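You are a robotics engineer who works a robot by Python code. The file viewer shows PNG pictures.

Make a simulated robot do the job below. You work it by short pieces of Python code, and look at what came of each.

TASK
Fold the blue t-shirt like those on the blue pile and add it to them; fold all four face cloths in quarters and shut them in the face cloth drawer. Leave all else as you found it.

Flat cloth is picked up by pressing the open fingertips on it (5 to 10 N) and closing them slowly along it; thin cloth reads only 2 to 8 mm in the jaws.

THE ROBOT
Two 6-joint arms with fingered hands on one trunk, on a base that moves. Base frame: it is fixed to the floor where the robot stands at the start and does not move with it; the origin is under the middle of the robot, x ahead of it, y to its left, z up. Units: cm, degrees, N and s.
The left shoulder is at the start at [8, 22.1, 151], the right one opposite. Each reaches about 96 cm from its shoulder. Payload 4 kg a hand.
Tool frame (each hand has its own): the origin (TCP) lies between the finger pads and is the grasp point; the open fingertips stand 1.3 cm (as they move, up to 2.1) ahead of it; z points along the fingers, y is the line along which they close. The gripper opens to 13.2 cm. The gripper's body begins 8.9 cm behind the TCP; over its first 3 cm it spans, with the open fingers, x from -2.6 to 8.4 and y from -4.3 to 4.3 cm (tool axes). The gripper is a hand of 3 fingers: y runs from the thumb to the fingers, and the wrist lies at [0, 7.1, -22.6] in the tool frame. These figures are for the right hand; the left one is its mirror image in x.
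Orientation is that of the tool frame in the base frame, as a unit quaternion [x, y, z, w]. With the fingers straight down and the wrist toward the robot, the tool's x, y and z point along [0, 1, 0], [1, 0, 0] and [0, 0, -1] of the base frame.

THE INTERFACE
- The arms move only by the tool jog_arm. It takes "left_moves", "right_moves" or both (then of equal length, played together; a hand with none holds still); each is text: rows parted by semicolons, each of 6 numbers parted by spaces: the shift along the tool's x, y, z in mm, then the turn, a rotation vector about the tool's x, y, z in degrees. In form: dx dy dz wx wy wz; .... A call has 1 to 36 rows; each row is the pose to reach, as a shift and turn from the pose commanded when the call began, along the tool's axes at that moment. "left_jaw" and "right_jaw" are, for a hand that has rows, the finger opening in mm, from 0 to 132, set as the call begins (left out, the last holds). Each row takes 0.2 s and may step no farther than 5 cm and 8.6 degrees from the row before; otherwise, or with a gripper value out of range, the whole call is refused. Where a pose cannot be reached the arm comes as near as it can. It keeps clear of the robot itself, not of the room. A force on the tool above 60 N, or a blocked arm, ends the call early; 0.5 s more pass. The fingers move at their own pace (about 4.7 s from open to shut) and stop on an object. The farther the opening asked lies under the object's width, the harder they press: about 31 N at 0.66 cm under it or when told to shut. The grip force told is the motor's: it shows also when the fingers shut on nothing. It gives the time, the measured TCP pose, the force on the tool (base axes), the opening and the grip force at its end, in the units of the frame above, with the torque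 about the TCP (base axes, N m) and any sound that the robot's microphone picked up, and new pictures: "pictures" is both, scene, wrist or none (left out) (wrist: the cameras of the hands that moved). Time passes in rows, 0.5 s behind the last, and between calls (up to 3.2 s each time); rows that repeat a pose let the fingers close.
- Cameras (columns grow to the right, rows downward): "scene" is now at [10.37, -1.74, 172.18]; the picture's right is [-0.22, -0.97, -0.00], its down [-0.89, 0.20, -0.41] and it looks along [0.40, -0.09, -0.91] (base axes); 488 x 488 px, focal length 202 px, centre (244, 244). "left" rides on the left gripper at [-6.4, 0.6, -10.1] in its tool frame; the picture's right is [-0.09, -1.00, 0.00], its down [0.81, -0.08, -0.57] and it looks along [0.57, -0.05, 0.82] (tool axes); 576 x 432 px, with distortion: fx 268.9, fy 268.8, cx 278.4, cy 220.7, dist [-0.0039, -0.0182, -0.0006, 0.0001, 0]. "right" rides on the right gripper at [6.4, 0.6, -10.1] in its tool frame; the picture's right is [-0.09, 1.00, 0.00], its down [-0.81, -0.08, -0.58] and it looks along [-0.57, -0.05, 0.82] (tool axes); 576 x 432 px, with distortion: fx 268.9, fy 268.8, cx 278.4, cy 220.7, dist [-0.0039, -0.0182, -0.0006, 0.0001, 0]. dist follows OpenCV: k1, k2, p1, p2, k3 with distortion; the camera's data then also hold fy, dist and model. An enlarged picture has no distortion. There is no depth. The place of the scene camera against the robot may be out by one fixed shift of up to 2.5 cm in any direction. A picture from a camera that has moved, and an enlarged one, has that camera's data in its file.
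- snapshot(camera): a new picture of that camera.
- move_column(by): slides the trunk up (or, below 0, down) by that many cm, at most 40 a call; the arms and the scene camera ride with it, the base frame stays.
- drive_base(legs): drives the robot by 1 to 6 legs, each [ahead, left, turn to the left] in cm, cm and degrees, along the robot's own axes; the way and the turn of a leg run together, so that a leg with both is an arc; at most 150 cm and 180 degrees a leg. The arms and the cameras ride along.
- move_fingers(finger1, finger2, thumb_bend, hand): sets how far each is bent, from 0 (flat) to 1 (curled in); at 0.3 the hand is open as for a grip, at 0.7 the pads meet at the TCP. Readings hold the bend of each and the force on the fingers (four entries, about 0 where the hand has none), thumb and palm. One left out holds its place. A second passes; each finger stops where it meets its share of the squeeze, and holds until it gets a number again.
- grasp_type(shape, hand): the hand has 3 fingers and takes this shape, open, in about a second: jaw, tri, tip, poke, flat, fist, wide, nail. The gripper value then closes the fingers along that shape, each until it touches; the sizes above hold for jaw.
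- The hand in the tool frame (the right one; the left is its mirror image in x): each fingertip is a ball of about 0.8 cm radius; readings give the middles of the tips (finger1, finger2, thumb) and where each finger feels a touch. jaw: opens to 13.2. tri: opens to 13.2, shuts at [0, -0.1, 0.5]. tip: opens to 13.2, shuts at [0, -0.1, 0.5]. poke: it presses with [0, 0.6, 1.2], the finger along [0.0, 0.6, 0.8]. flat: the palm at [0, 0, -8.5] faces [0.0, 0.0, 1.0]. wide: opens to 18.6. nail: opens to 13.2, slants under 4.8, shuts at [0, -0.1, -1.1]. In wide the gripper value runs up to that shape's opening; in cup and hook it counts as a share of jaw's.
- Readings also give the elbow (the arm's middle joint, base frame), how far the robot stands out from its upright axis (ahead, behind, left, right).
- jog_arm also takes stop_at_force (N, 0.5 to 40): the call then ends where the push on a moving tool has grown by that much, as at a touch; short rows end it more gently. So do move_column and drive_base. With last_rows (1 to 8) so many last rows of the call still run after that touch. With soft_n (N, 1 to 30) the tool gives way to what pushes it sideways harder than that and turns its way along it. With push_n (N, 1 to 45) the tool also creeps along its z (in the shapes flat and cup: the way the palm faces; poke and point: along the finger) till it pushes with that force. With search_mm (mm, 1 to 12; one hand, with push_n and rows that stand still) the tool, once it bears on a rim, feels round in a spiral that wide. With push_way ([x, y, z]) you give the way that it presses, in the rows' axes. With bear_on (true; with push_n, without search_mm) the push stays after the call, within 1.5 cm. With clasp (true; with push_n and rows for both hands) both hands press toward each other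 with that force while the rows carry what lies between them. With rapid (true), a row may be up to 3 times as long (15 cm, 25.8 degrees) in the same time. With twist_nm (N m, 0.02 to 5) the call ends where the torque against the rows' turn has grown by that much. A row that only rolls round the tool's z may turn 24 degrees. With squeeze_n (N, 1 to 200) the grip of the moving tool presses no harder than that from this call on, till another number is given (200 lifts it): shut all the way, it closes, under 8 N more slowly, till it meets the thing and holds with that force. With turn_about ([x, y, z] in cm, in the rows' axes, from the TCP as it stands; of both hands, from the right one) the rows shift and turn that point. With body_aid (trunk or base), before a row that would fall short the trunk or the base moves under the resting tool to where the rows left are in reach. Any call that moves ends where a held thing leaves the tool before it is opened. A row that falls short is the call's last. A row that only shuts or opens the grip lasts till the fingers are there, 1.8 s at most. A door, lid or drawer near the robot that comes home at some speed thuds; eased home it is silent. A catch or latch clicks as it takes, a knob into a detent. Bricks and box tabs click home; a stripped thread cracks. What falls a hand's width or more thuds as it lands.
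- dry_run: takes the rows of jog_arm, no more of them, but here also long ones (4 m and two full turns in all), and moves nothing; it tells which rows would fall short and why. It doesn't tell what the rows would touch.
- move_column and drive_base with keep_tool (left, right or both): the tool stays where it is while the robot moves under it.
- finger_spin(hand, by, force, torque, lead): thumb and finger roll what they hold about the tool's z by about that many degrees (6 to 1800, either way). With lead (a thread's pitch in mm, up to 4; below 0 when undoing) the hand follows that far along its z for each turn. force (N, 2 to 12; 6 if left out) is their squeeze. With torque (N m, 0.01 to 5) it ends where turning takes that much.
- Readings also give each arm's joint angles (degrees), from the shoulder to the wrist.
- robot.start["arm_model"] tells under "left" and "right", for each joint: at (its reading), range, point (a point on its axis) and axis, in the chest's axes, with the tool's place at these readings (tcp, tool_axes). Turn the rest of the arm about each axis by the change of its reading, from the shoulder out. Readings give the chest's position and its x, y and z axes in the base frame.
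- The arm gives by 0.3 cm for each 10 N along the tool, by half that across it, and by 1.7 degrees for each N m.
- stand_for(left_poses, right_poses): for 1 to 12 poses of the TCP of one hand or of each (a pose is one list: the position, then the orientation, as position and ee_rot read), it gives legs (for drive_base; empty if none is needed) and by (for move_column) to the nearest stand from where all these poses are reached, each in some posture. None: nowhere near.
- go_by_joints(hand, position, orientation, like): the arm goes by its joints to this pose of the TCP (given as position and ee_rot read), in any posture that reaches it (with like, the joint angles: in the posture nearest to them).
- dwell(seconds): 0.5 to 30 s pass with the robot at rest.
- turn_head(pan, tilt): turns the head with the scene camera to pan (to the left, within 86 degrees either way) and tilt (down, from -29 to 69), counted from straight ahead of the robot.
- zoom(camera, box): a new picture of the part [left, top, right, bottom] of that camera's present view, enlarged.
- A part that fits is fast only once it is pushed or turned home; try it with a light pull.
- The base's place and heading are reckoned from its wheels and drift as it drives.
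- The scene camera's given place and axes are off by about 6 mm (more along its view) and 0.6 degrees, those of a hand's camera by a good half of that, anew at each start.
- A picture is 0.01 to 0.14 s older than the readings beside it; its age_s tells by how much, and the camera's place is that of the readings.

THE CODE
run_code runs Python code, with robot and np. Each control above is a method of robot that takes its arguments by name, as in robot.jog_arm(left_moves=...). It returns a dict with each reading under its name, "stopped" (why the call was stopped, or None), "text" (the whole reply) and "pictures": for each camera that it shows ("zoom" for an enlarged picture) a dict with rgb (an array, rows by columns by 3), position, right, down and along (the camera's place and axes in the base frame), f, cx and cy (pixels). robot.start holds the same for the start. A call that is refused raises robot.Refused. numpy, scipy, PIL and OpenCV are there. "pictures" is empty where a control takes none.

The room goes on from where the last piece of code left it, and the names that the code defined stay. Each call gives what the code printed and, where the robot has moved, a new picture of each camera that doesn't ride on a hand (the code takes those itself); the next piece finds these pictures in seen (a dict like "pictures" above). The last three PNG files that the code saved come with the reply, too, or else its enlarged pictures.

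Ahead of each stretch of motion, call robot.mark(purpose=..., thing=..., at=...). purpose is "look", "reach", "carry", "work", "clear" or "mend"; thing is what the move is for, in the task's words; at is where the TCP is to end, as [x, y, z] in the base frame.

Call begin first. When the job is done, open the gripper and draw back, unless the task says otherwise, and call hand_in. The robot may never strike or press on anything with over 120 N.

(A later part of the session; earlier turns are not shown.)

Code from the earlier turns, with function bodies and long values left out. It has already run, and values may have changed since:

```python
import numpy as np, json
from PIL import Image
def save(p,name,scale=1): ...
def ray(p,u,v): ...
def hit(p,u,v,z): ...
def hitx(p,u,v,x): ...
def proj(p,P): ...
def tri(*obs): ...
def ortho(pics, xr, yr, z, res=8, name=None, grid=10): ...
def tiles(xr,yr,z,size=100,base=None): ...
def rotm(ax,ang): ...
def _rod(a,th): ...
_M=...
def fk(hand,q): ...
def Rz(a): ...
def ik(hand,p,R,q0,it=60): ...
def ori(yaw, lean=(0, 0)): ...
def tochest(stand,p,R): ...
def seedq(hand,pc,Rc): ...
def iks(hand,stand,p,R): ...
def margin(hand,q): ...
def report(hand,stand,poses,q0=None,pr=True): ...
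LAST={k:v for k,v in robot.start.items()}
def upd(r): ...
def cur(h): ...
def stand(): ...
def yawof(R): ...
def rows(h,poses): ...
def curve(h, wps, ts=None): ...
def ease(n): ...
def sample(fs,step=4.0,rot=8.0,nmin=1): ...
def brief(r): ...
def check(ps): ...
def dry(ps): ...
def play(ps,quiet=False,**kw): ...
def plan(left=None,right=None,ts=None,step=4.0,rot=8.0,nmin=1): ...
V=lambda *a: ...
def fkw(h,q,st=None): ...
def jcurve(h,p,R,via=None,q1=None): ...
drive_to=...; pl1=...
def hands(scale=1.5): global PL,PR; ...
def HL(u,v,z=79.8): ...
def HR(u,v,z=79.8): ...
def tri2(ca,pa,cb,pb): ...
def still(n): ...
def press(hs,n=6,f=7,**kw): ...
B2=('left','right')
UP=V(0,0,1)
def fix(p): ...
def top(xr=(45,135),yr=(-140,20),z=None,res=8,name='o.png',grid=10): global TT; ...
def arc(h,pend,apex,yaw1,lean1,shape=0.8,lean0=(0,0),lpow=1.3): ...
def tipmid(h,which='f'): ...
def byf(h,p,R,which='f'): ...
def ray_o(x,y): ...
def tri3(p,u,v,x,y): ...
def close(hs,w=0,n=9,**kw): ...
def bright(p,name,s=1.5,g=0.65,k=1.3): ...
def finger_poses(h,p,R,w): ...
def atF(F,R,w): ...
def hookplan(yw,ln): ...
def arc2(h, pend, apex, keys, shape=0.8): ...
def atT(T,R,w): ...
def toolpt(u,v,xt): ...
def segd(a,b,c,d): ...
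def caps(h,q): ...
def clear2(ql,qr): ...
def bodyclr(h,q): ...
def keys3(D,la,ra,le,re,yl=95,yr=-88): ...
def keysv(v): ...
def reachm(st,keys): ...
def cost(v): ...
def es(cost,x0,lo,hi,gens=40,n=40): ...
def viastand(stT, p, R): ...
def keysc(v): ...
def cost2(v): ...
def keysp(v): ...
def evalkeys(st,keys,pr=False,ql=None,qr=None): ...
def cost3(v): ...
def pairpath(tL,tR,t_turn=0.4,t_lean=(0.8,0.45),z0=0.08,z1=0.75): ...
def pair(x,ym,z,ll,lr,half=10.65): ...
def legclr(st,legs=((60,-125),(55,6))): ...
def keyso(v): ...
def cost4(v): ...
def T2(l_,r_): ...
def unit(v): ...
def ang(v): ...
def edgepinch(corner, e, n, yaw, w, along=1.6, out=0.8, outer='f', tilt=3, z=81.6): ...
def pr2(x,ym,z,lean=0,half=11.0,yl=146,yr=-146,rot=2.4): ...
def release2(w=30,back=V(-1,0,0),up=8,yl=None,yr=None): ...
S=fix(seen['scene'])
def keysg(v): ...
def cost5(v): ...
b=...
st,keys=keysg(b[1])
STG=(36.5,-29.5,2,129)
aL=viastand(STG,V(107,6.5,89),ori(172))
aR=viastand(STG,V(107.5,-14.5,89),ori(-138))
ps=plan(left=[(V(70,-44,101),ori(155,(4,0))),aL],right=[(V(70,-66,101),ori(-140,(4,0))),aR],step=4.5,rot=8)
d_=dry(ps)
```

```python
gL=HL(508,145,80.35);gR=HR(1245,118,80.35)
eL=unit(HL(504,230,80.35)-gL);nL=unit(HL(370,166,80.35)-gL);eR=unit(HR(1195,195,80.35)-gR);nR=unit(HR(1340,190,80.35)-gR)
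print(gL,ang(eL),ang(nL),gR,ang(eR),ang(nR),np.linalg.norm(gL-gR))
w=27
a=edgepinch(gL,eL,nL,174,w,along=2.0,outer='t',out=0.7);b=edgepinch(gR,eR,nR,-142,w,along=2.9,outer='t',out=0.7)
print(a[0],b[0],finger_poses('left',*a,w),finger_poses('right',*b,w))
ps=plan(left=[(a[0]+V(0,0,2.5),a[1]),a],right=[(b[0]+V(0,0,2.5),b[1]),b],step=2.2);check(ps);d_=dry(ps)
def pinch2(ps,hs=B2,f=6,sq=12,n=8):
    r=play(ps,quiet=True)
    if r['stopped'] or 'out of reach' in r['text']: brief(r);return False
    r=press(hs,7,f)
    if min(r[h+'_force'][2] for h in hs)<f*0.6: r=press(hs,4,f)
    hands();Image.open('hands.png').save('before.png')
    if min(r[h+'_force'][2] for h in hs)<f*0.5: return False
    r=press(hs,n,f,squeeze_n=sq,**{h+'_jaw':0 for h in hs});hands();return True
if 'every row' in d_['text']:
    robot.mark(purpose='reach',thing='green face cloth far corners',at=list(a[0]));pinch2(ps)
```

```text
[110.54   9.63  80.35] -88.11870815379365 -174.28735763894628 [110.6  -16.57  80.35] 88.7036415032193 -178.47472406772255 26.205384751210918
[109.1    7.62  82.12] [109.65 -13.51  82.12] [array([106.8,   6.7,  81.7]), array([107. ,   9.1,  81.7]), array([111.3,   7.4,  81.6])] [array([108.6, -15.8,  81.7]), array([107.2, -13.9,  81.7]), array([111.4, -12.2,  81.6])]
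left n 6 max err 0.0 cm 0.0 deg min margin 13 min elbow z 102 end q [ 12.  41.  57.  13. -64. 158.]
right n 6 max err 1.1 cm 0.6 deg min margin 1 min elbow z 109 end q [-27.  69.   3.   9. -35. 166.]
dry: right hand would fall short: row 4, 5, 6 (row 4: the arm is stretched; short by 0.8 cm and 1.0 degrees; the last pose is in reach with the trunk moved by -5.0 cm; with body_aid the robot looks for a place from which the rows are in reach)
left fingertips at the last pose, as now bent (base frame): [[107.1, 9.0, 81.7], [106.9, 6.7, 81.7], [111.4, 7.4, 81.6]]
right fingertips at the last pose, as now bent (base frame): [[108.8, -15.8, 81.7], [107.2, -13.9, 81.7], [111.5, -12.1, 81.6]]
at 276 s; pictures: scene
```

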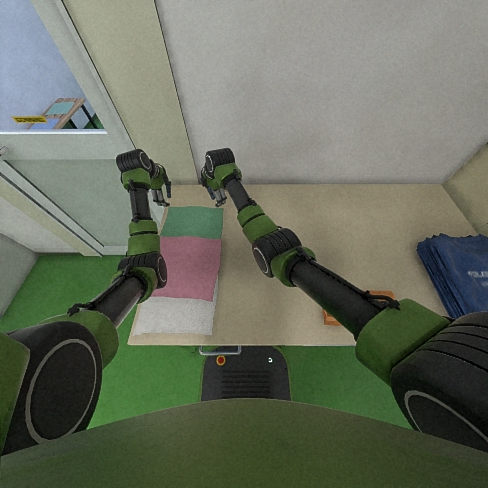

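```python
print(stand()); print(a,b)
print(LAST.keys())
```

```text
(36.2, -29.26, 2.4, 129.42)
(array([109.1 ,   7.62,  82.12]), array([[-0.1 , -0.99, -0.05],
       [-0.99,  0.1 ,  0.01],
       [-0.  ,  0.05, -1.  ]])) (array([109.65, -13.51,  82.12]), array([[ 0.62, -0.79, -0.04],
       [-0.79, -0.61, -0.03],
       [-0.  ,  0.05, -1.  ]]))
dict_keys(['stopped', 'text', 'time_s', 'left_position', 'left_ee_rot', 'left_force', 'left_ft_torque', 'left_gripper_width', 'left_grip_force', 'left_shape', 'left_bend', 'left_finger forces', 'left_fingertips', 'left_joint angles', 'left_elbow', 'right_position', 'right_ee_rot', 'right_force', 'right_ft_torque', 'right_gripper_width', 'right_grip_force', 'right_shape', 'right_bend', 'right_finger forces', 'right_fingertips', 'right_joint angles', 'right_elbow', 'trunk travel left (down, up)', 'robot x, y, heading', 'stands out', 'chest position', 'chest axes', 'head pan, tilt', 'pictures', 'arm_model', "left joints allow a turn about the tool's z of", "right joints allow a turn about the tool's z of", 'left_mean force', 'right_mean force', 'right hand out of reach, approached as far as the arm can', 'right_touch', 'left_touch', 'cut short'])
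at 276 s; pictures: none, as the robot has not moved
```

```python
hands()
top(xr=(45,135),yr=(-90,25))
p=robot.snapshot(camera='scene')['pictures']['scene'];Image.fromarray(p['rgb'].astype(np.uint8)).resize((976,976),Image.LANCZOS).save('s.png')
print(LAST['text'][:2500])
```

```text
time_s: 276.0
left_position: [106.42, 6.68, 89.46]
left_ee_rot: [-0.657, 0.754, 0.001, -0.001]
left_force: [0.5, -0.3, 0.6]
left_ft_torque: [0.04, 0.09, 0.01]
left_gripper_width: 2.77
left_grip_force: 0.0
left_shape: jaw
left_bend: [0.62, 0.62, 0.61]
left_finger forces: [0.0, 0.1, 0.0, 0.0, 0.0, 0.0]
left_fingertips: [[-1.24, 2.11, 0.48], [1.23, 2.06, 0.55], [-0.01, -2.37, 0.51]]
left_joint angles: [12.1, 36.6, 0.0, 77.9, 14.4, -77.0, 159.2]
left_elbow: [67.4, -0.7, 101.6]
right_position: [106.92, -14.2, 89.32]
right_ee_rot: [0.913, -0.408, 0.002, 0.0]
right_force: [0.4, -0.2, 0.0]
right_ft_torque: [0.05, 0.05, 0.03]
right_gripper_width: 2.85
right_grip_force: 0.0
right_shape: jaw
right_bend: [0.62, 0.62, 0.61]
right_finger forces: [0.0, 0.0, 0.0, 0.0, 0.0, 0.0]
right_fingertips: [[1.19, 2.14, 0.54], [-1.24, 2.23, 0.54], [-0.05, -2.31, 0.42]]
right_joint angles: [-27.3, 49.2, 0.0, 54.3, 8.6, -64.0, 166.6]
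right_elbow: [71.5, -35.9, 107.8]
trunk travel left (down, up): [-54.6, 29.4]
robot x, y, heading: [35.86, -29.23, 2.4]
stands out: [79.0, 29.0, 42.0, 32.0]
chest position: [36.2, -29.26, 129.42]
chest axes: [[0.9992, 0.0404, -0.0034], [-0.0404, 0.9992, -0.0012], [0.0034, 0.0013, 1.0]]
head pan, tilt: [0.1, 57.9]
at 276 s; pictures: hands.png, o.png, s.png
```

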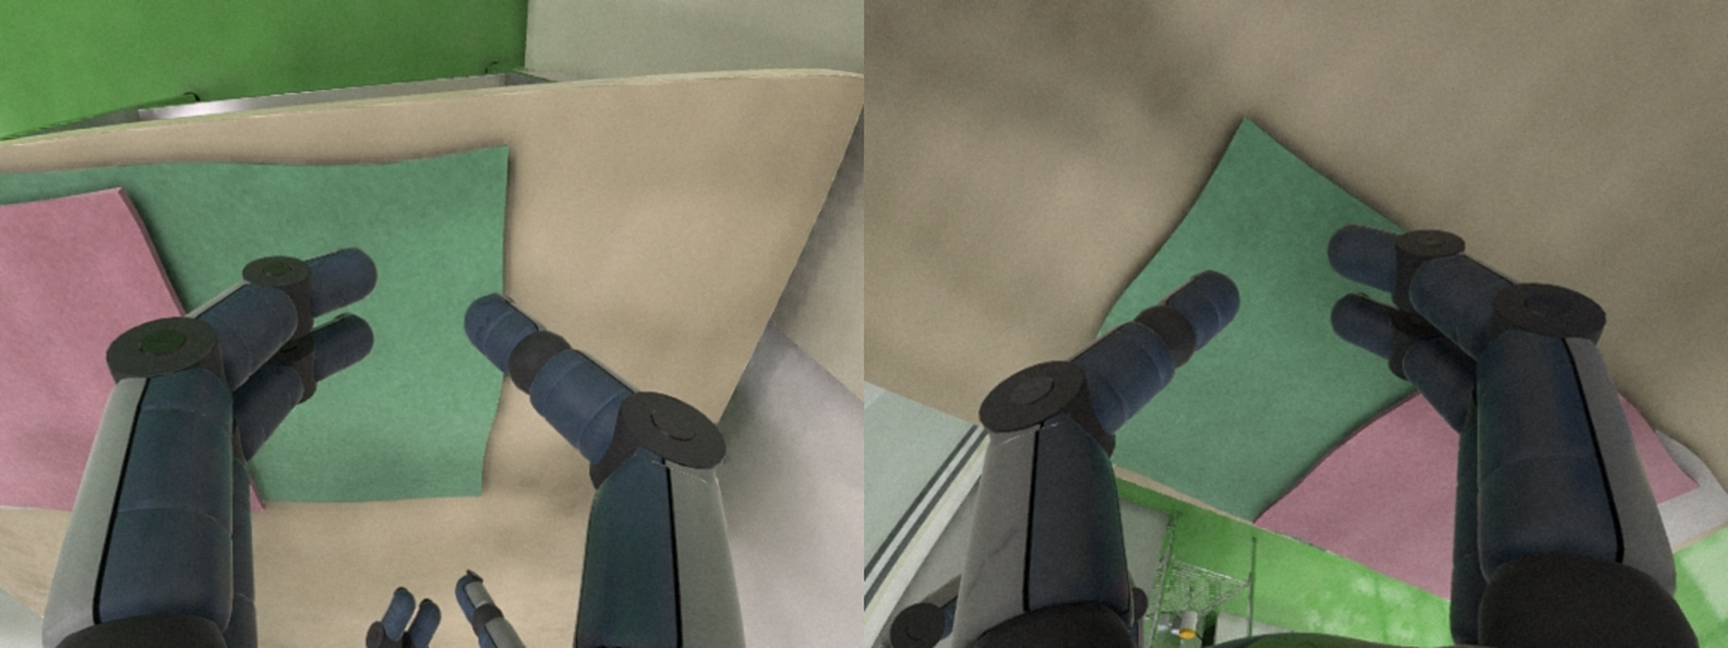

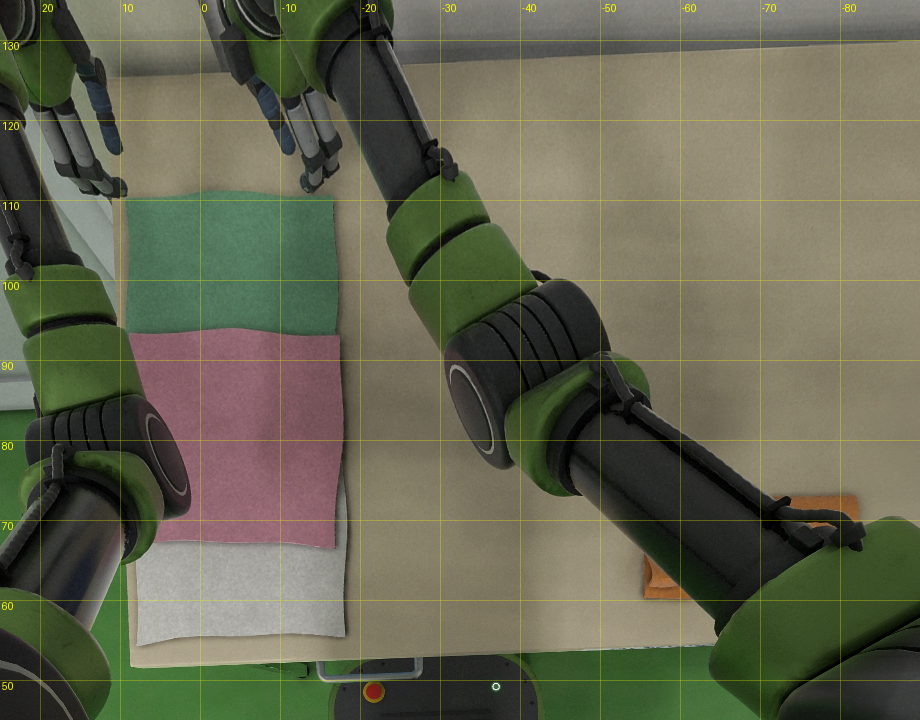

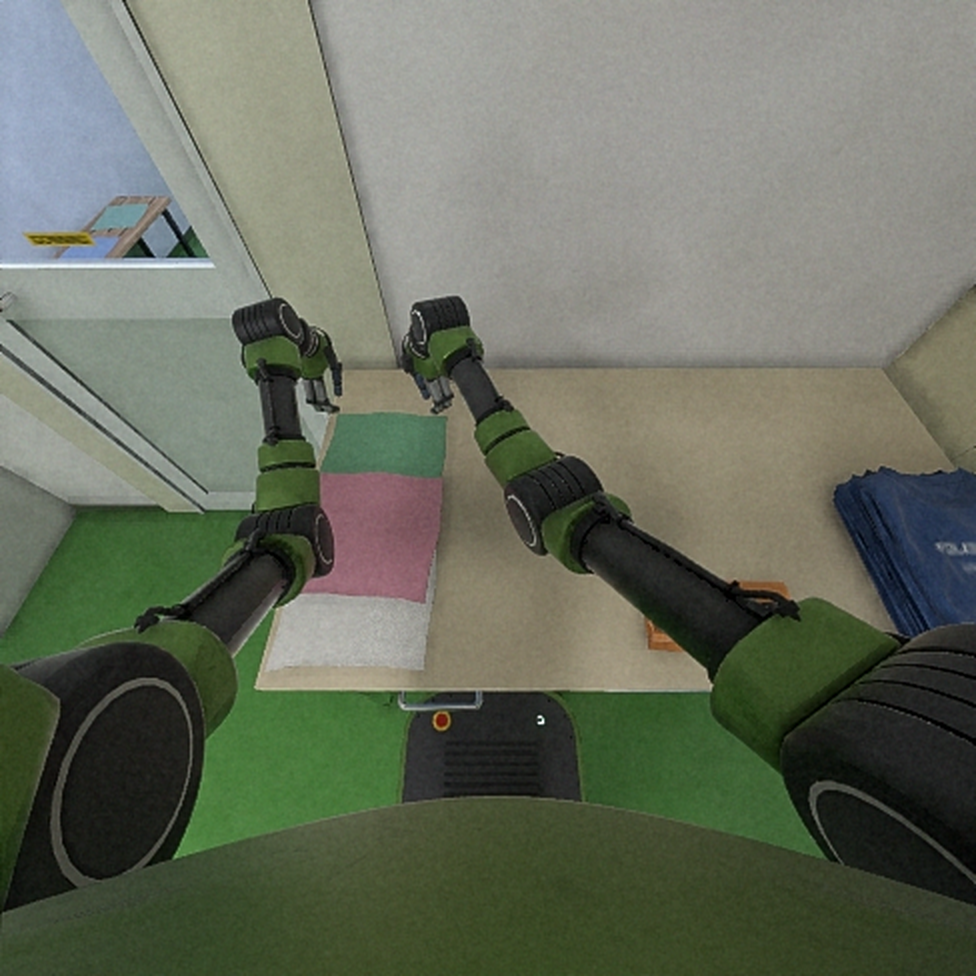

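```python
s=stand()
for dz in (0,-4,-5):
    print(dz,reachm((s[0],s[1],s[2],s[3]+dz),[(a,b,(0,0))]))
robot.mark(purpose='reach',thing='green face cloth',at=[float(v) for v in b[0]])
r=upd(robot.move_column(by=-4.5));brief(r)
ps=plan(left=[(a[0]+UP*2,a[1]),a],right=[(b[0]+UP*2,b[1]),b],ts=[.6,1],nmin=5)
check(ps);d=dry(ps)
if 'every row' in d['text']: print(pinch2(ps))
```

```text
0 -1.1672997596190555
-4 0.06783530272591065
-5 0.3450493056047179
t=277.2 stopped=None
 l p=[106.43   6.66  84.94] yaw=172 F=[0.2, -0.1, 0.7] w=2.77 g=0.1 q=[12, 37, 78, 14, -77, 159]
 r p=[106.97 -14.19  84.86] yaw=-138 F=[-0.2, -0.1, -0.1] w=2.85 g=0.1 q=[-27, 49, 54, 9, -64, 166]
 base [35.86, -29.23, 2.4] chest z 124.91
left n 5 max err 0.0 cm 0.0 deg min margin 12 min elbow z 98 end q [ 12.  42.  63.  13. -70. 159.]
right n 5 max err 0.0 cm 0.0 deg min margin 3 min elbow z 105 end q [-27.  63.  22.   7. -49. 168.]
dry: every row is in reach
left fingertips at the last pose, as now bent (base frame): [[107.1, 9.1, 81.7], [106.8, 6.7, 81.7], [111.3, 7.4, 81.6]]
right fingertips at the last pose, as now bent (base frame): [[108.7, -15.8, 81.7], [107.2, -13.9, 81.7], [111.4, -12.1, 81.6]]
t=281.6 stopped=None
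 l p=[108.99   7.61  81.62] yaw=174 F=[0.0, 0.3, 5.0] w=2.85 g=0.0 q=[12, 42, 63, 13, -70, 159]
 r p=[109.7  -13.51  81.64] yaw=-142 F=[-0.7, -0.1, 6.8] w=2.55 g=0.1 q=[-27, 64, 21, 7, -48, 168]
 base [35.86, -29.23, 2.4] chest z 124.91
 left joints allow a turn about the tool's z of: [70.0, -10.0] | right joints allow a turn about the tool's z of: [0.0, -10.0]
t=285.1 stopped=None
 l p=[109.05   7.58  81.83] yaw=174 F=[0.1, -0.4, 6.1] w=0.0 g=12.4 q=[12, 42, 63, 13, -70, 159]
 r p=[109.6  -13.55  81.66] yaw=-142 F=[-0.6, -0.3, 6.4] w=0.0 g=11.4 q=[-27, 63, 22, 7, -49, 168]
 base [35.86, -29.23, 2.4] chest z 124.91
 left joints allow a turn about the tool's z of: [70.0, -10.0] | right joints allow a turn about the tool's z of: [0.0, -10.0]
True
at 285 s; pictures: scene, before.png, hands.png
```

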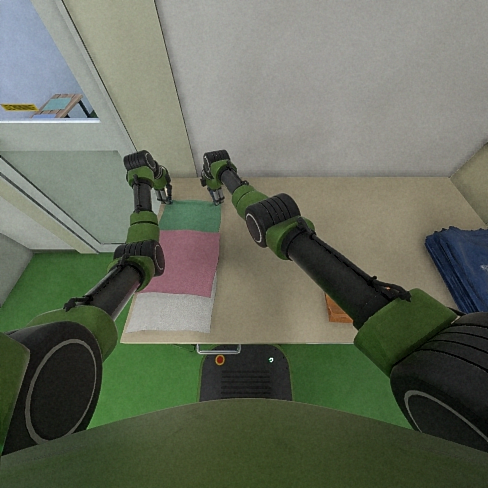

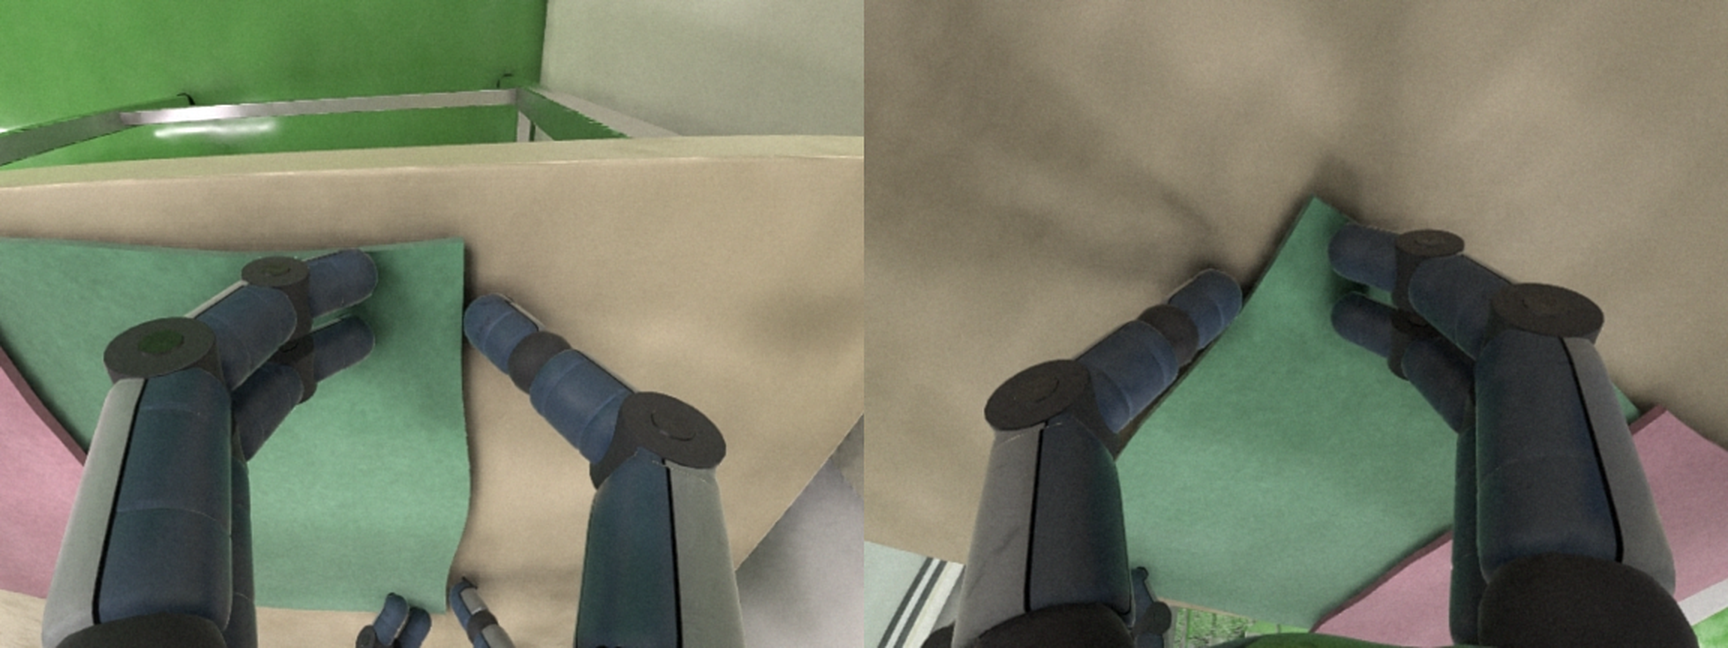

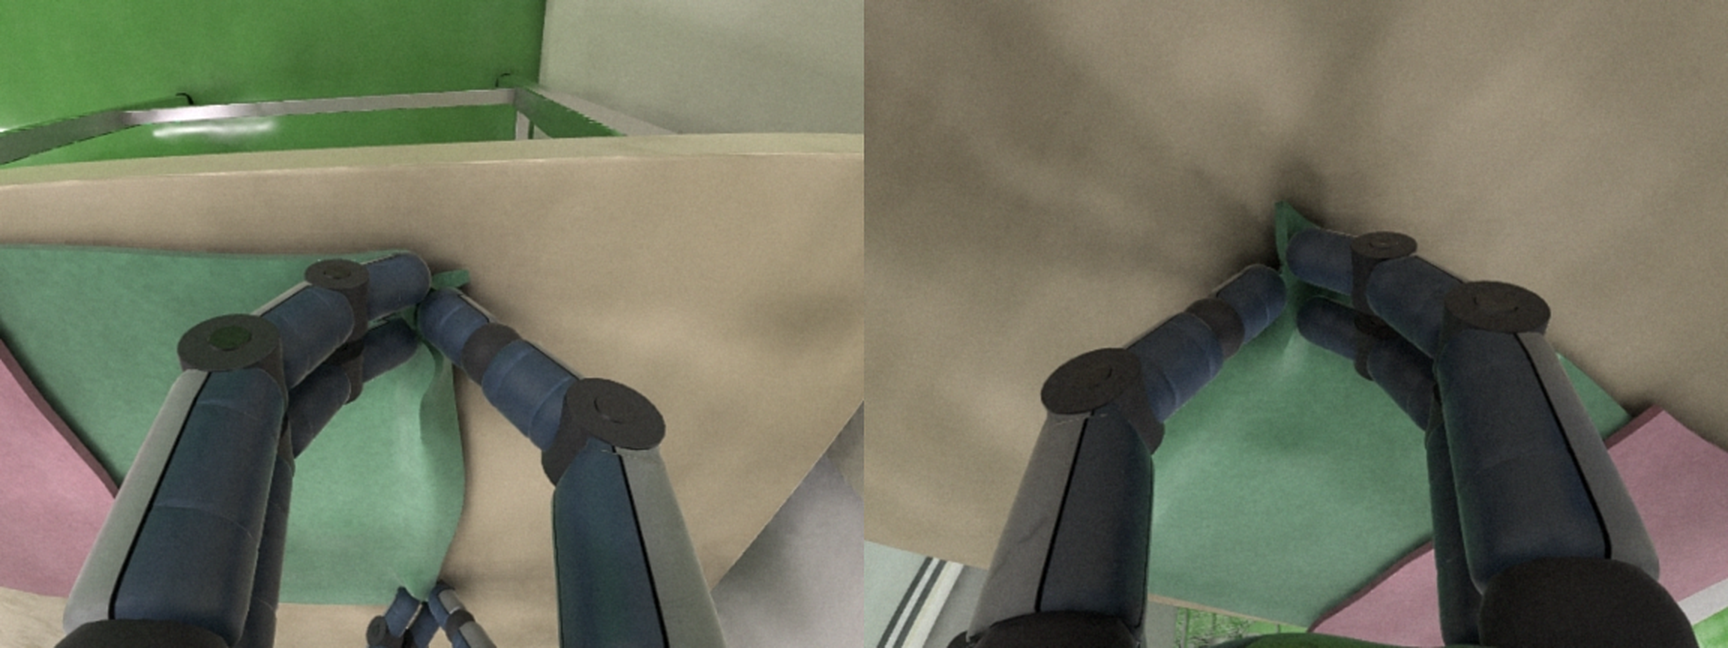

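```python
robot.mark(purpose='carry',thing='green face cloth',at=[109.6,-13.5,107])
r=upd(robot.move_column(by=12));brief(r);hands()
def scene(name='s.png',box=None):
    if box: p=robot.zoom(camera='scene',box=box)['pictures']['zoom']
    else: p=robot.snapshot(camera='scene')['pictures']['scene']
    Image.fromarray(p['rgb'].astype(np.uint8)).resize((900,int(900*p['rgb'].shape[0]/p['rgb'].shape[1])),Image.LANCZOS).save(name);return p
scene(box=[100,140,300,340])
```

```text
t=287.2 stopped=None
 l p=[109.07   7.67  93.48] yaw=174 F=[0.1, -0.3, 0.2] w=0.0 g=12.1 q=[12, 42, 64, 13, -70, 159]
 r p=[109.71 -13.5   93.2 ] yaw=-142 F=[0.1, -0.4, -0.5] w=0.0 g=12.4 q=[-27, 63, 22, 7, -48, 168]
 base [35.86, -29.23, 2.4] chest z 136.88
at 287 s; pictures: scene, hands.png, s.png
```

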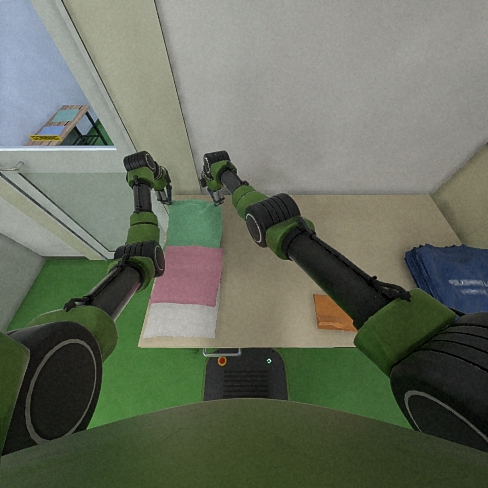

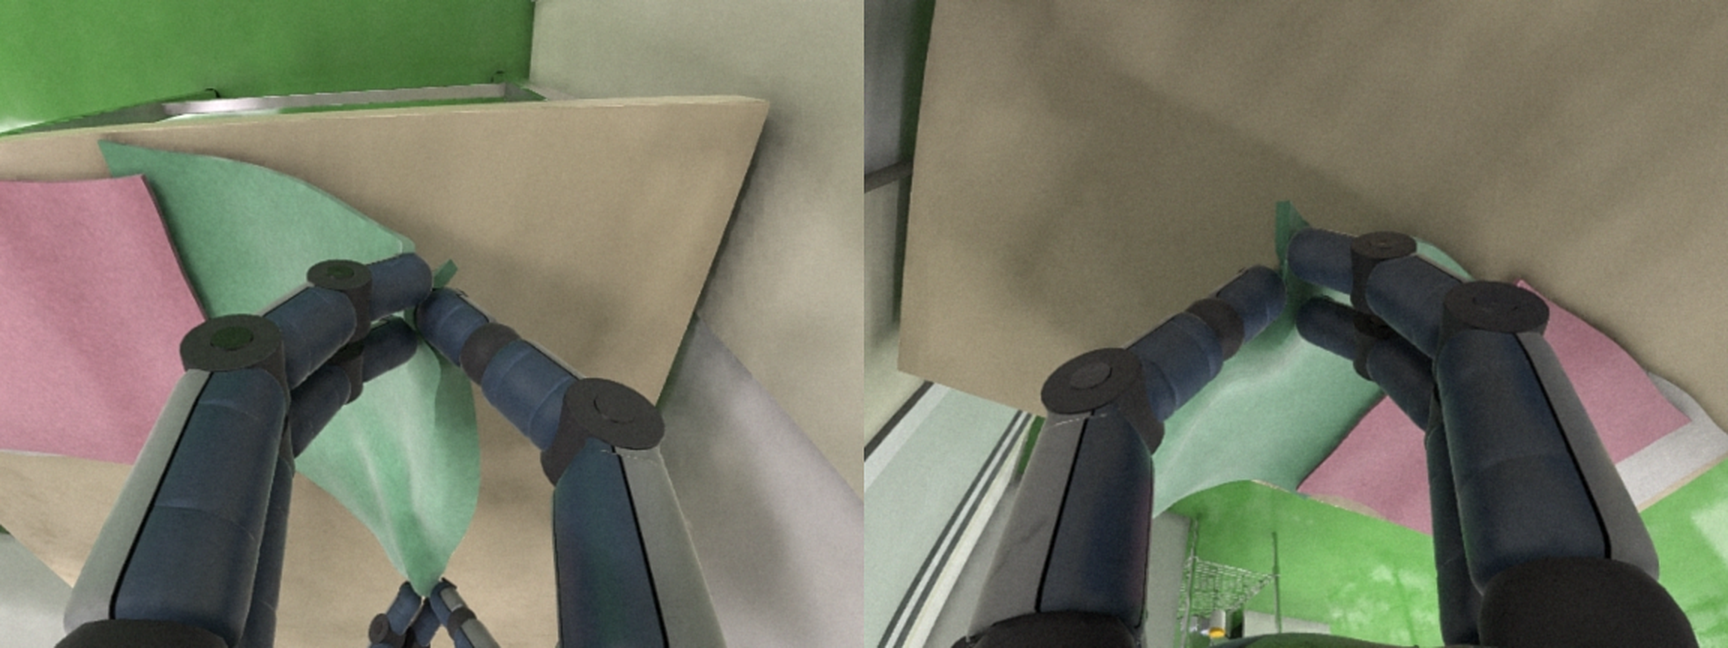

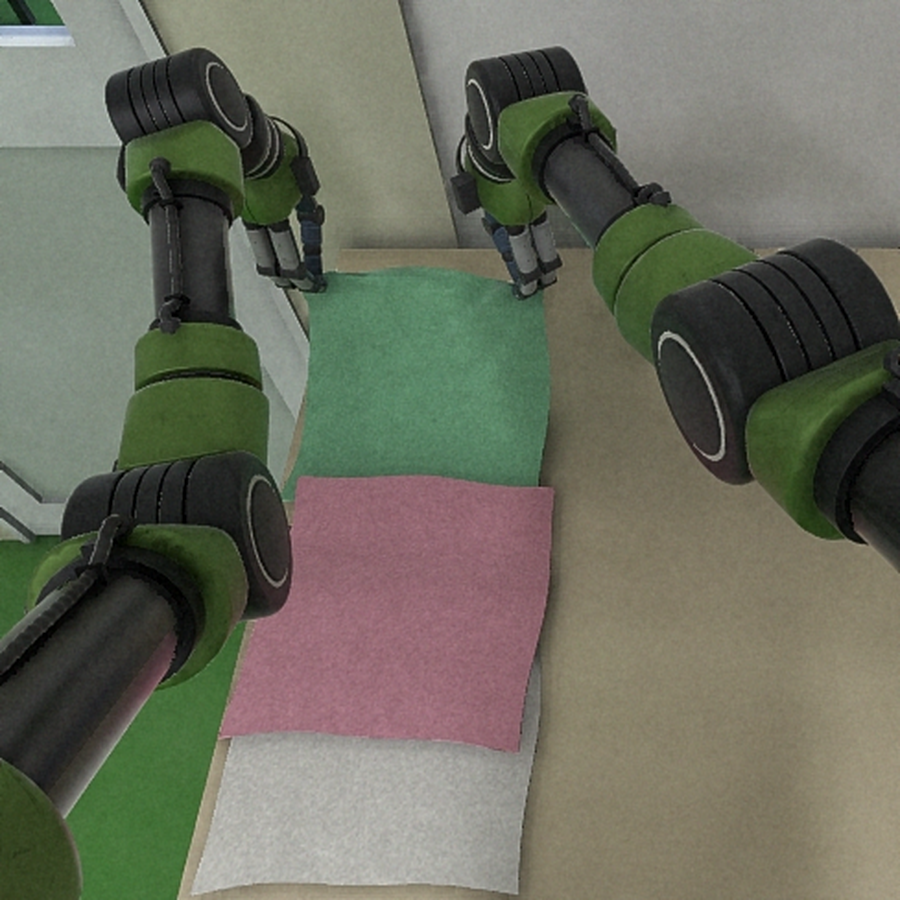

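```python
def foldkeys(x0,ym,half=10.7,yl=146,yr=-146):
    W=[(x0-2.7,106,4),(x0,103,2),(x0+7,98,-3),(x0+16,90.5,-10),(x0+12.5,92.2,0),(x0+7,89,14),(x0+2.5,83.3,26)]
    return [pr2(x,ym+(x-x0)*np.tan(np.radians(2.4)),z,l,half=half,yl=yl,yr=yr) for x,z,l in W]
s=stand()
for zc in (144,148,151):
  for yl,yr in ((146,-146),(155,-150),(160,-145)):
    K=[(k[0],k[1],(0,0)) for k in foldkeys(77,-34,yl=yl,yr=yr)]
    print(zc,yl,yr,np.round(evalkeys((s[0],s[1],s[2],zc),K),1))
K=[(k[0],k[1],(0,0)) for k in foldkeys(77,-34)]
evalkeys((s[0],s[1],s[2],151),K,pr=True)
for xr in (32,28): print(xr,np.round(evalkeys((xr,s[1],s[2],151),K),1))
print(np.linalg.norm(cur('left')[0]-cur('right')[0]))
```

```text
144 146 -146 [ 8.5  0.  12.   0.6]
144 155 -150 [ 6.3  0.  11.8  0.3]
144 160 -145 [ 3.8  0.  12.1  0.1]
148 146 -146 [11.7  0.  12.   0.1]
148 155 -150 [ 6.7  0.  11.7 -0.2]
148 160 -145 [ 4.   0.  12.1 -0.4]
151 146 -146 [15.4  0.  12.   0.2]
151 155 -150 [ 7.1  0.  11.7 -0.1]
151 160 -145 [ 4.1  0.  12.1 -0.3]
[ 74. -23. 106.] [-32. -13. 134.  -0. -78. 172.] [ -2. -20. 139.  20. -81. 151.] [ 2.3  0.  12.3  0.2]
[ 77. -23. 103.] [-28. -10. 126.   3. -75. 172.] [ -2. -16. 131.  20. -79. 150.] [ 1.   0.  12.2  0.7]
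[ 84. -23.  98.] [-22.   0. 108.   9. -72. 168.] [ -1.  -4. 112.  21. -77. 149.] [ 0.   3.5 12.   1.7]
[ 93. -23.  90.] [-17.  17.  75.  15. -63. 161.] [ -1.  14.  80.  22. -70. 146.] [ 0.  10.7 12.   5.8]
[ 89. -23.  92.] [-20.   5.  92.  11. -59. 163.] [ -1.   2.  96.  23. -65. 144.] [ 0.   8.7 12.1  1.7]
[ 84. -23.  89.] [-26.  -9.  99.   1. -38. 169.] [ -2. -14. 103.  29. -44. 132.] [ 0.   3.4 12.   1. ]
[ 79. -23.  83.] [-36. -17.  93. -37. -17. 172.] [ -3. -23.  95.  61. -22.  95.] [15.4  0.  12.1  1.7]
32 [ 7.7  0.  12.   0.5]
28 [ 2.2  0.  12.   1.1]
21.18152260816016
at 287 s; pictures: none, as the robot has not moved
```

```python
pk=(edgepinch(V(94,8.3,80),V(0,-1,0),V(-1,0,0),170,27,outer='t',z=82),edgepinch(V(94,-17.8,80),V(0,1,0),V(-1,0,0),-145,27,outer='t',z=82))
for xr in (22,25,28):
  for yr_ in (-29,-25):
    for zc in (146,151):
      K=[(k[0],k[1],(0,0)) for k in foldkeys(77.5,-34,yl=152,yr=-148)]
      print(xr,yr_,zc,np.round(evalkeys((xr,yr_,2.4,zc),K),1),round(reachm((xr,yr_,2.4,zc),K),1),'| pink',[round(reachm((xr,yr_,2.4,z_),[(pk[0],pk[1],(0,0))]),1) for z_ in (126,135,146)])
```

```text
22 -29 146 [ 3.5  0.  12.4  1.5] 1.1 | pink [np.float64(3.4), np.float64(0.2), np.float64(-5.0)]
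22 -29 151 [102.    0.   11.1   1.1] -1.3 | pink [np.float64(3.4), np.float64(0.2), np.float64(-5.0)]
22 -25 146 [10.   0.  12.4  0.5] 0.2 | pink [np.float64(5.2), np.float64(1.9), np.float64(-3.4)]
22 -25 151 [ 153.5 -240.8   12.1    0.3] -2.1 | pink [np.float64(5.2), np.float64(1.9), np.float64(-3.4)]
25 -29 146 [ 5.6  0.  12.4  0.8] 3.7 | pink [np.float64(5.9), np.float64(2.6), np.float64(-2.8)]
25 -29 151 [ 9.5  0.  12.4  0.9] 1.2 | pink [np.float64(5.9), np.float64(2.6), np.float64(-2.8)]
25 -25 146 [ 9.   0.  11.2  0.2] 2.8 | pink [np.float64(7.7), np.float64(4.3), np.float64(-1.2)]
25 -25 151 [11.1  0.  10.9  0.4] 0.4 | pink [np.float64(7.7), np.float64(4.3), np.float64(-1.2)]
28 -29 146 [ 8.   0.  12.4  0.9] 6.2 | pink [np.float64(8.4), np.float64(4.9), np.float64(-0.6)]
28 -29 151 [12.7  0.  12.4  0.8] 3.7 | pink [np.float64(8.4), np.float64(4.9), np.float64(-0.6)]
28 -25 146 [ 8.1  0.  11.3  0.1] 5.3 | pink [np.float64(10.2), np.float64(6.7), np.float64(1.0)]
28 -25 151 [ 9.1  0.  11.2 -0.2] 2.8 | pink [np.float64(10.2), np.float64(6.7), np.float64(1.0)]
at 287 s; pictures: none, as the robot has not moved
```

```python
for st in ((22,-29,2.4,146),(22,-33,2.4,146),(24,-31,2.4,148),(20,-33,2.4,144)):
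    K=[(k[0],k[1],(0,0)) for k in foldkeys(77.5,-33,yl=146,yr=-146)]
    print(st,np.round(evalkeys(st,K,pr=True),1),round(reachm(st,K),1),[round(reachm((*st[:3],z_),[(pk[0],pk[1],(0,0))]),1) for z_ in (122,126,135)])
print(_M['left']['lo'],_M['left']['hi'])
```

```text
[ 74. -22. 106.] [-20.  11. 118.   8. -86. 168.] [ -2.   7. 122.  20. -90. 154.] [ 0.   4.1 12.   2.7]
[ 77. -22. 103.] [-19.  13. 109.   9. -81. 166.] [ -1.  10. 113.  20. -86. 153.] [ 0.   5.7 12.   3.8]
[ 84. -22.  98.] [-16.  23.  86.  13. -74. 163.] [ -1.  20.  91.  21. -79. 150.] [ 0.   9.5 12.   8.9]
[ 93. -22.  90.] [-13.  48.  32.  19. -53. 153.] [ -1.  42.  42.  24. -61. 142.] [ 0.  19.5 12.  20.2]
[ 90. -22.  92.] [-14.  29.  67.  15. -58. 157.] [ -1.  26.  72.  23. -64. 143.] [ 0.  15.1 12.1 12. ]
[ 84. -22.  89.] [-18.  11.  84.  11. -44. 157.] [ -1.   8.  88.  26. -50. 136.] [ 0.  15.4 12.   3.4]
[ 80. -22.  83.] [-22.   0.  83.   5. -21. 158.] [ -2.  -4.  88.  42. -30. 115.] [ 0.  14.1 12.   1.7]
(22, -29, 2.4, 146) [ 0.   4.1 12.   1.7] 1.0 [np.float64(4.5), np.float64(3.4), np.float64(0.2)]
[ 74. -22. 106.] [-15.   9. 119.  12. -87. 164.] [ -8.   8. 121.  16. -88. 158.] [ 0.   8.4 12.   3.2]
[ 77. -22. 103.] [-13.  12. 111.  13. -83. 162.] [ -7.  11. 112.  17. -85. 157.] [ 0.   9.9 12.   4.2]
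[ 84. -22.  98.] [-11.  22.  88.  15. -76. 159.] [ -6.  21.  90.  18. -78. 154.] [ 0.  13.4 12.   9.1]
[ 93. -22.  90.] [ -9.  45.  37.  21. -56. 149.] [ -5.  43.  40.  22. -59. 145.] [ 0.  22.7 12.1 20. ]
[ 90. -22.  92.] [-10.  28.  69.  17. -60. 153.] [ -5.  27.  71.  20. -62. 147.] [ 0.  19.4 12.  12.1]
[ 84. -22.  89.] [-13.  10.  86.  16. -46. 150.] [ -7.   9.  87.  22. -48. 142.] [ 0.  22.  12.   3.7]
[ 80. -22.  83.] [-16.  -2.  85.  19. -22. 142.] [ -8.  -3.  87.  33. -26. 126.] [ 0.  28.6 12.   2.3]
(22, -33, 2.4, 146) [ 0.   8.4 12.   2.3] 1.5 [np.float64(2.6), np.float64(1.5), np.float64(-1.6)]
[ 74. -22. 106.] [-18.   6. 120.   9. -83. 166.] [ -5.   3. 123.  18. -86. 156.] [ 0.   6.  12.   1.8]
[ 77. -22. 103.] [-17.   8. 112.  11. -80. 164.] [ -5.   6. 115.  18. -83. 154.] [ 0.   7.6 12.   2.6]
[ 84. -22.  98.] [-14.  19.  89.  14. -73. 161.] [ -4.  17.  92.  20. -77. 151.] [ 0.  11.4 12.   7.2]
[ 93. -22.  90.] [-11.  41.  40.  20. -55. 152.] [ -3.  38.  46.  23. -60. 144.] [ 0.  20.4 12.  18.1]
[ 90. -22.  92.] [-13.  25.  70.  16. -58. 155.] [ -3.  23.  73.  22. -62. 145.] [ 0.  17.3 12.  10.2]
[ 84. -22.  89.] [-16.   8.  85.  13. -42. 153.] [ -4.   5.  88.  25. -47. 138.] [ 0.  18.7 12.   2.5]
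[ 80. -22.  83.] [-20.  -3.  83.  12. -18. 151.] [ -5.  -6.  86.  42. -25. 116.] [ 0.  20.1 12.   1.6]
(24, -31, 2.4, 148) [ 0.   6.  12.   1.6] 2.1 [np.float64(5.3), np.float64(4.1), np.float64(0.9)]
[ 74. -22. 106.] [-14.  14. 117.  12. -89. 164.] [ -7.  12. 119.  17. -91. 159.] [ 0.   8.3 12.   4.8]
[ 77. -22. 103.] [-13.  16. 109.  13. -85. 162.] [ -7.  15. 110.  17. -87. 157.] [ 0.   9.9 12.   5.9]
[ 84. -22.  98.] [-11.  26.  85.  16. -77. 159.] [ -5.  25.  87.  19. -79. 154.] [ 0.  13.4 12.  11. ]
[ 93. -22.  90.] [ -9.  51.  28.  21. -54. 148.] [ -4.  49.  33.  23. -58. 144.] [ 0.  23.8 12.  22.1]
[ 90. -22.  92.] [-10.  31.  66.  17. -61. 153.] [ -5.  30.  68.  20. -64. 148.] [ 0.  19.4 12.1 13.9]
[ 84. -22.  89.] [-12.  13.  85.  16. -48. 150.] [ -6.  12.  87.  21. -50. 143.] [ 0.  21.7 12.   4.9]
[ 80. -22.  83.] [-15.   1.  86.  18. -26. 143.] [ -8.  -1.  88.  31. -29. 129.] [ 0.  28.7 12.   2.1]
(20, -33, 2.4, 144) [ 0.   8.3 12.   2.1] 0.6 [np.float64(0.9), np.float64(-0.1), np.float64(-3.2)]
[-107.  -66.    0.    2. -164. -115. -172.] [107. 124.   0. 147. 164. 115. 172.]
at 287 s; pictures: none, as the robot has not moved
```

```python
stT=(22.8,-31.0,2.4,146)
X0,YM=77.5,-34.5
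FK=foldkeys(X0,YM,half=10.6,yl=148,yr=-146)
print(np.round(evalkeys(stT,[(k[0],k[1],(0,0)) for k in FK]),1))
robot.mark(purpose='carry',thing='green face cloth',at=[75,-45,107])
r=upd(robot.move_column(by=9.1));brief(r)
k0=pr2(X0-2.7,YM,107,4,half=10.6,yl=148,yr=-146)
vl=viastand(stT,*k0[0]);vr=viastand(stT,*k0[1])
pL,RL=cur('left');pR,RR=cur('right')
ps=plan(left=[(pL+V(-2,-3,4.5),ori(170)),(pL+V(-8,-19,5.2),ori(158)),vl],right=[(pR+V(-2,-3,4.7),ori(-142)),(pR+V(-8,-19,5.4),ori(-143)),vr],ts=[.2,.6,1],step=3.2)
check(ps);d=dry(ps)
if 'every row' in d['text']:
    r=play(ps)
    hands();scene()
```

```text
[ 0.   2.3 11.9  1.5]
t=289.3 stopped=None
 l p=[109.1    7.72 102.56] yaw=174 F=[0.4, -0.6, 0.2] w=0.0 g=12.4 q=[12, 42, 64, 13, -70, 159]
 r p=[109.77 -13.47 102.3 ] yaw=-142 F=[-0.5, 0.2, -0.5] w=0.0 g=11.9 q=[-27, 63, 22, 7, -48, 168]
 base [35.86, -29.23, 2.4] chest z 145.88
left n 18 max err 0.0 cm 0.0 deg min margin 2 min elbow z 110 end q [-20.  10. 120.   6. -87. 170.]
right n 18 max err 0.0 cm 0.0 deg min margin 3 min elbow z 109 end q [ -3.   7. 124.  19. -92. 156.]
dry: every row is in reach
left fingertips at the last pose, as now bent (base frame): [[88.2, -21.0, 106.4], [86.8, -23.0, 106.2], [88.7, -22.6, 106.5]]
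right fingertips at the last pose, as now bent (base frame): [[88.5, -44.9, 106.3], [87.1, -43.0, 106.2], [89.3, -42.9, 106.3]]
t=294.8 stopped=None
 l p=[ 87.96 -22.3  106.94] yaw=151 F=[-0.4, 0.2, 0.3] w=0.0 g=11.9 q=[-20, 11, 120, 6, -88, 170]
 r p=[ 88.59 -43.33 106.76] yaw=-144 F=[-0.1, -0.2, -0.8] w=0.0 g=11.6 q=[-3, 7, 124, 19, -92, 156]
 base [35.86, -29.23, 2.4] chest z 145.88
 left joints allow a turn about the tool's z of: [70.0, 0.0] | right joints allow a turn about the tool's z of: [10.0, -50.0]
at 297 s; pictures: scene, hands.png, s.png
```

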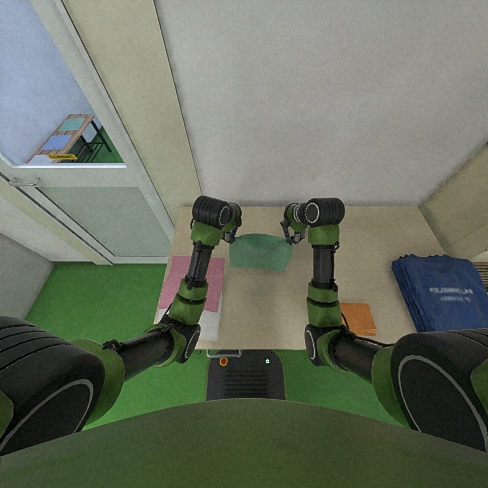

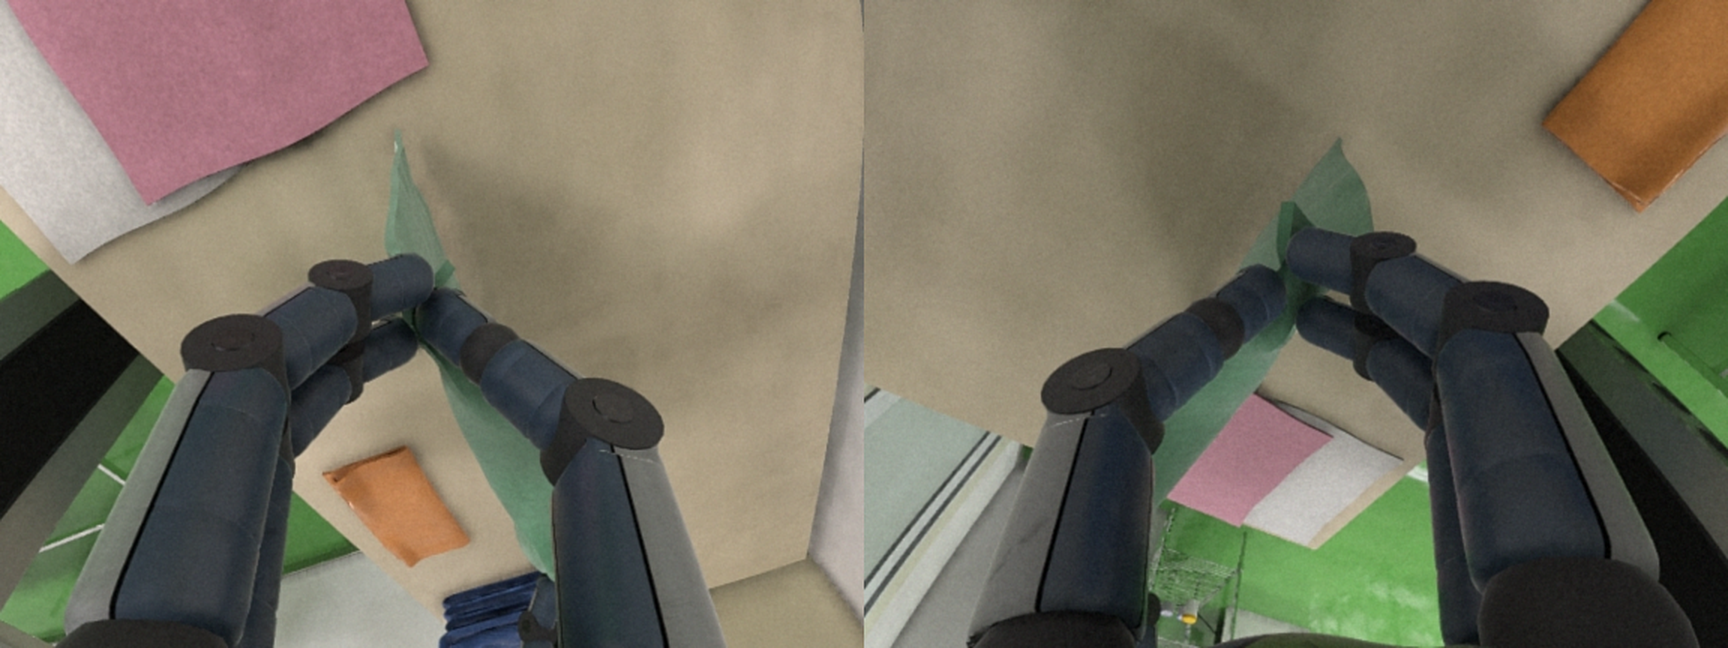

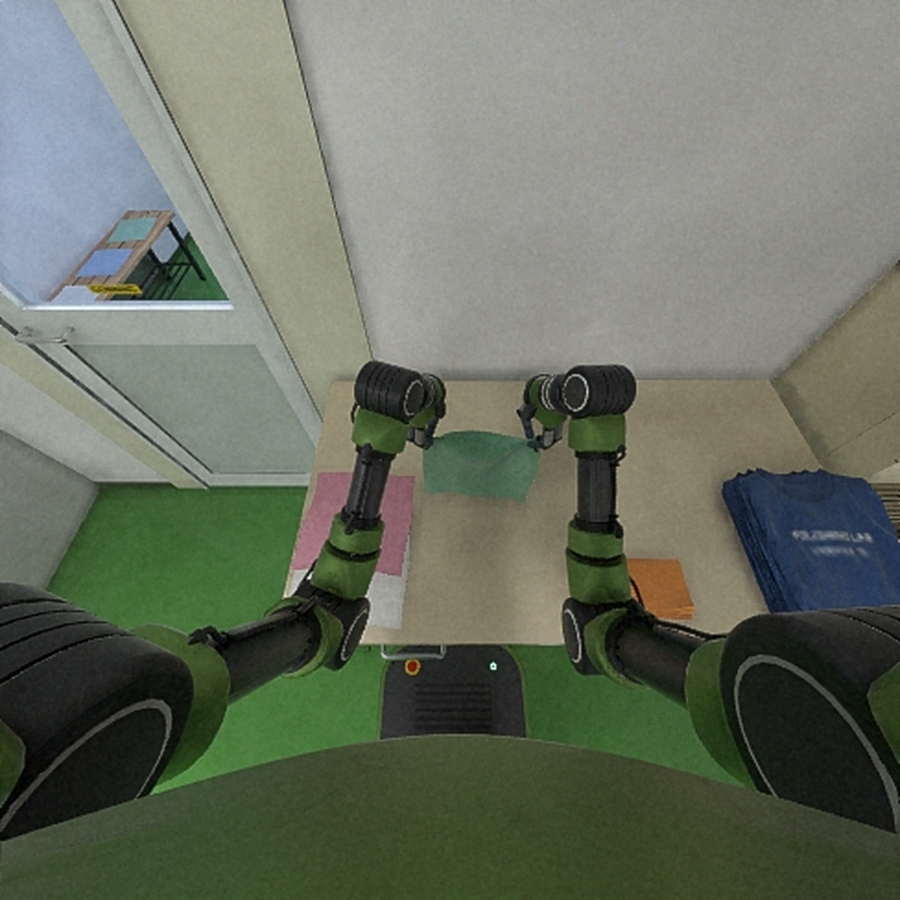

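```python
r=drive_to(stT[0]-0.3,stT[1],stT[2])
print(stand())
robot.mark(purpose='work',thing='green face cloth',at=[93.5,-44.5,90.5])
FK=foldkeys(X0,YM,half=10.7,yl=148,yr=-146)
ps=plan(left=[k[0] for k in FK[1:4]],right=[k[1] for k in FK[1:4]],step=2.2,rot=5)
check(ps);d=dry(ps)
if 'every row' in d['text']:
    r=play(ps)
    hands();top(xr=(50,110),yr=(-65,15),res=10)
```

```text
t=299.2 stopped=None
 l p=[ 74.6  -23.91 106.88] yaw=151 F=[-0.2, -0.2, 0.3] w=0.0 g=12.5 q=[-20, 11, 120, 6, -88, 170]
 r p=[ 75.28 -44.98 106.72] yaw=-143 F=[0.0, 0.2, -0.2] w=0.0 g=11.8 q=[-3, 7, 124, 19, -92, 156]
 base [22.39, -31.05, 2.3] chest z 145.88
(22.73, -31.14, 2.3, 145.88)
left n 14 max err 0.0 cm 0.0 deg min margin 3 min elbow z 110 end q [-12.  44.  39.  17. -56. 156.]
right n 14 max err 0.0 cm 0.0 deg min margin 17 min elbow z 109 end q [ -2.  40.  46.  23. -63. 143.]
dry: every row is in reach
left fingertips at the last pose, as now bent (base frame): [[93.1, -21.8, 90.0], [91.7, -23.8, 90.2], [93.6, -23.5, 89.9]]
right fingertips at the last pose, as now bent (base frame): [[93.8, -46.1, 90.1], [92.3, -44.2, 90.4], [94.4, -44.1, 90.0]]
t=303.2 stopped=None
 l p=[ 93.02 -23.11  90.53] yaw=150 F=[0.1, -0.8, 0.3] w=0.0 g=11.9 q=[-12, 43, 42, 17, -57, 156]
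 r p=[ 93.89 -44.57  90.55] yaw=-143 F=[-0.3, -0.1, -0.6] w=0.0 g=12.2 q=[-2, 39, 48, 23, -64, 144]
 base [22.39, -31.05, 2.3] chest z 145.88
 left joints allow a turn about the tool's z of: [30.0, -10.0] | right joints allow a turn about the tool's z of: [20.0, -30.0]
at 303 s; pictures: scene, hands.png, o.png
```

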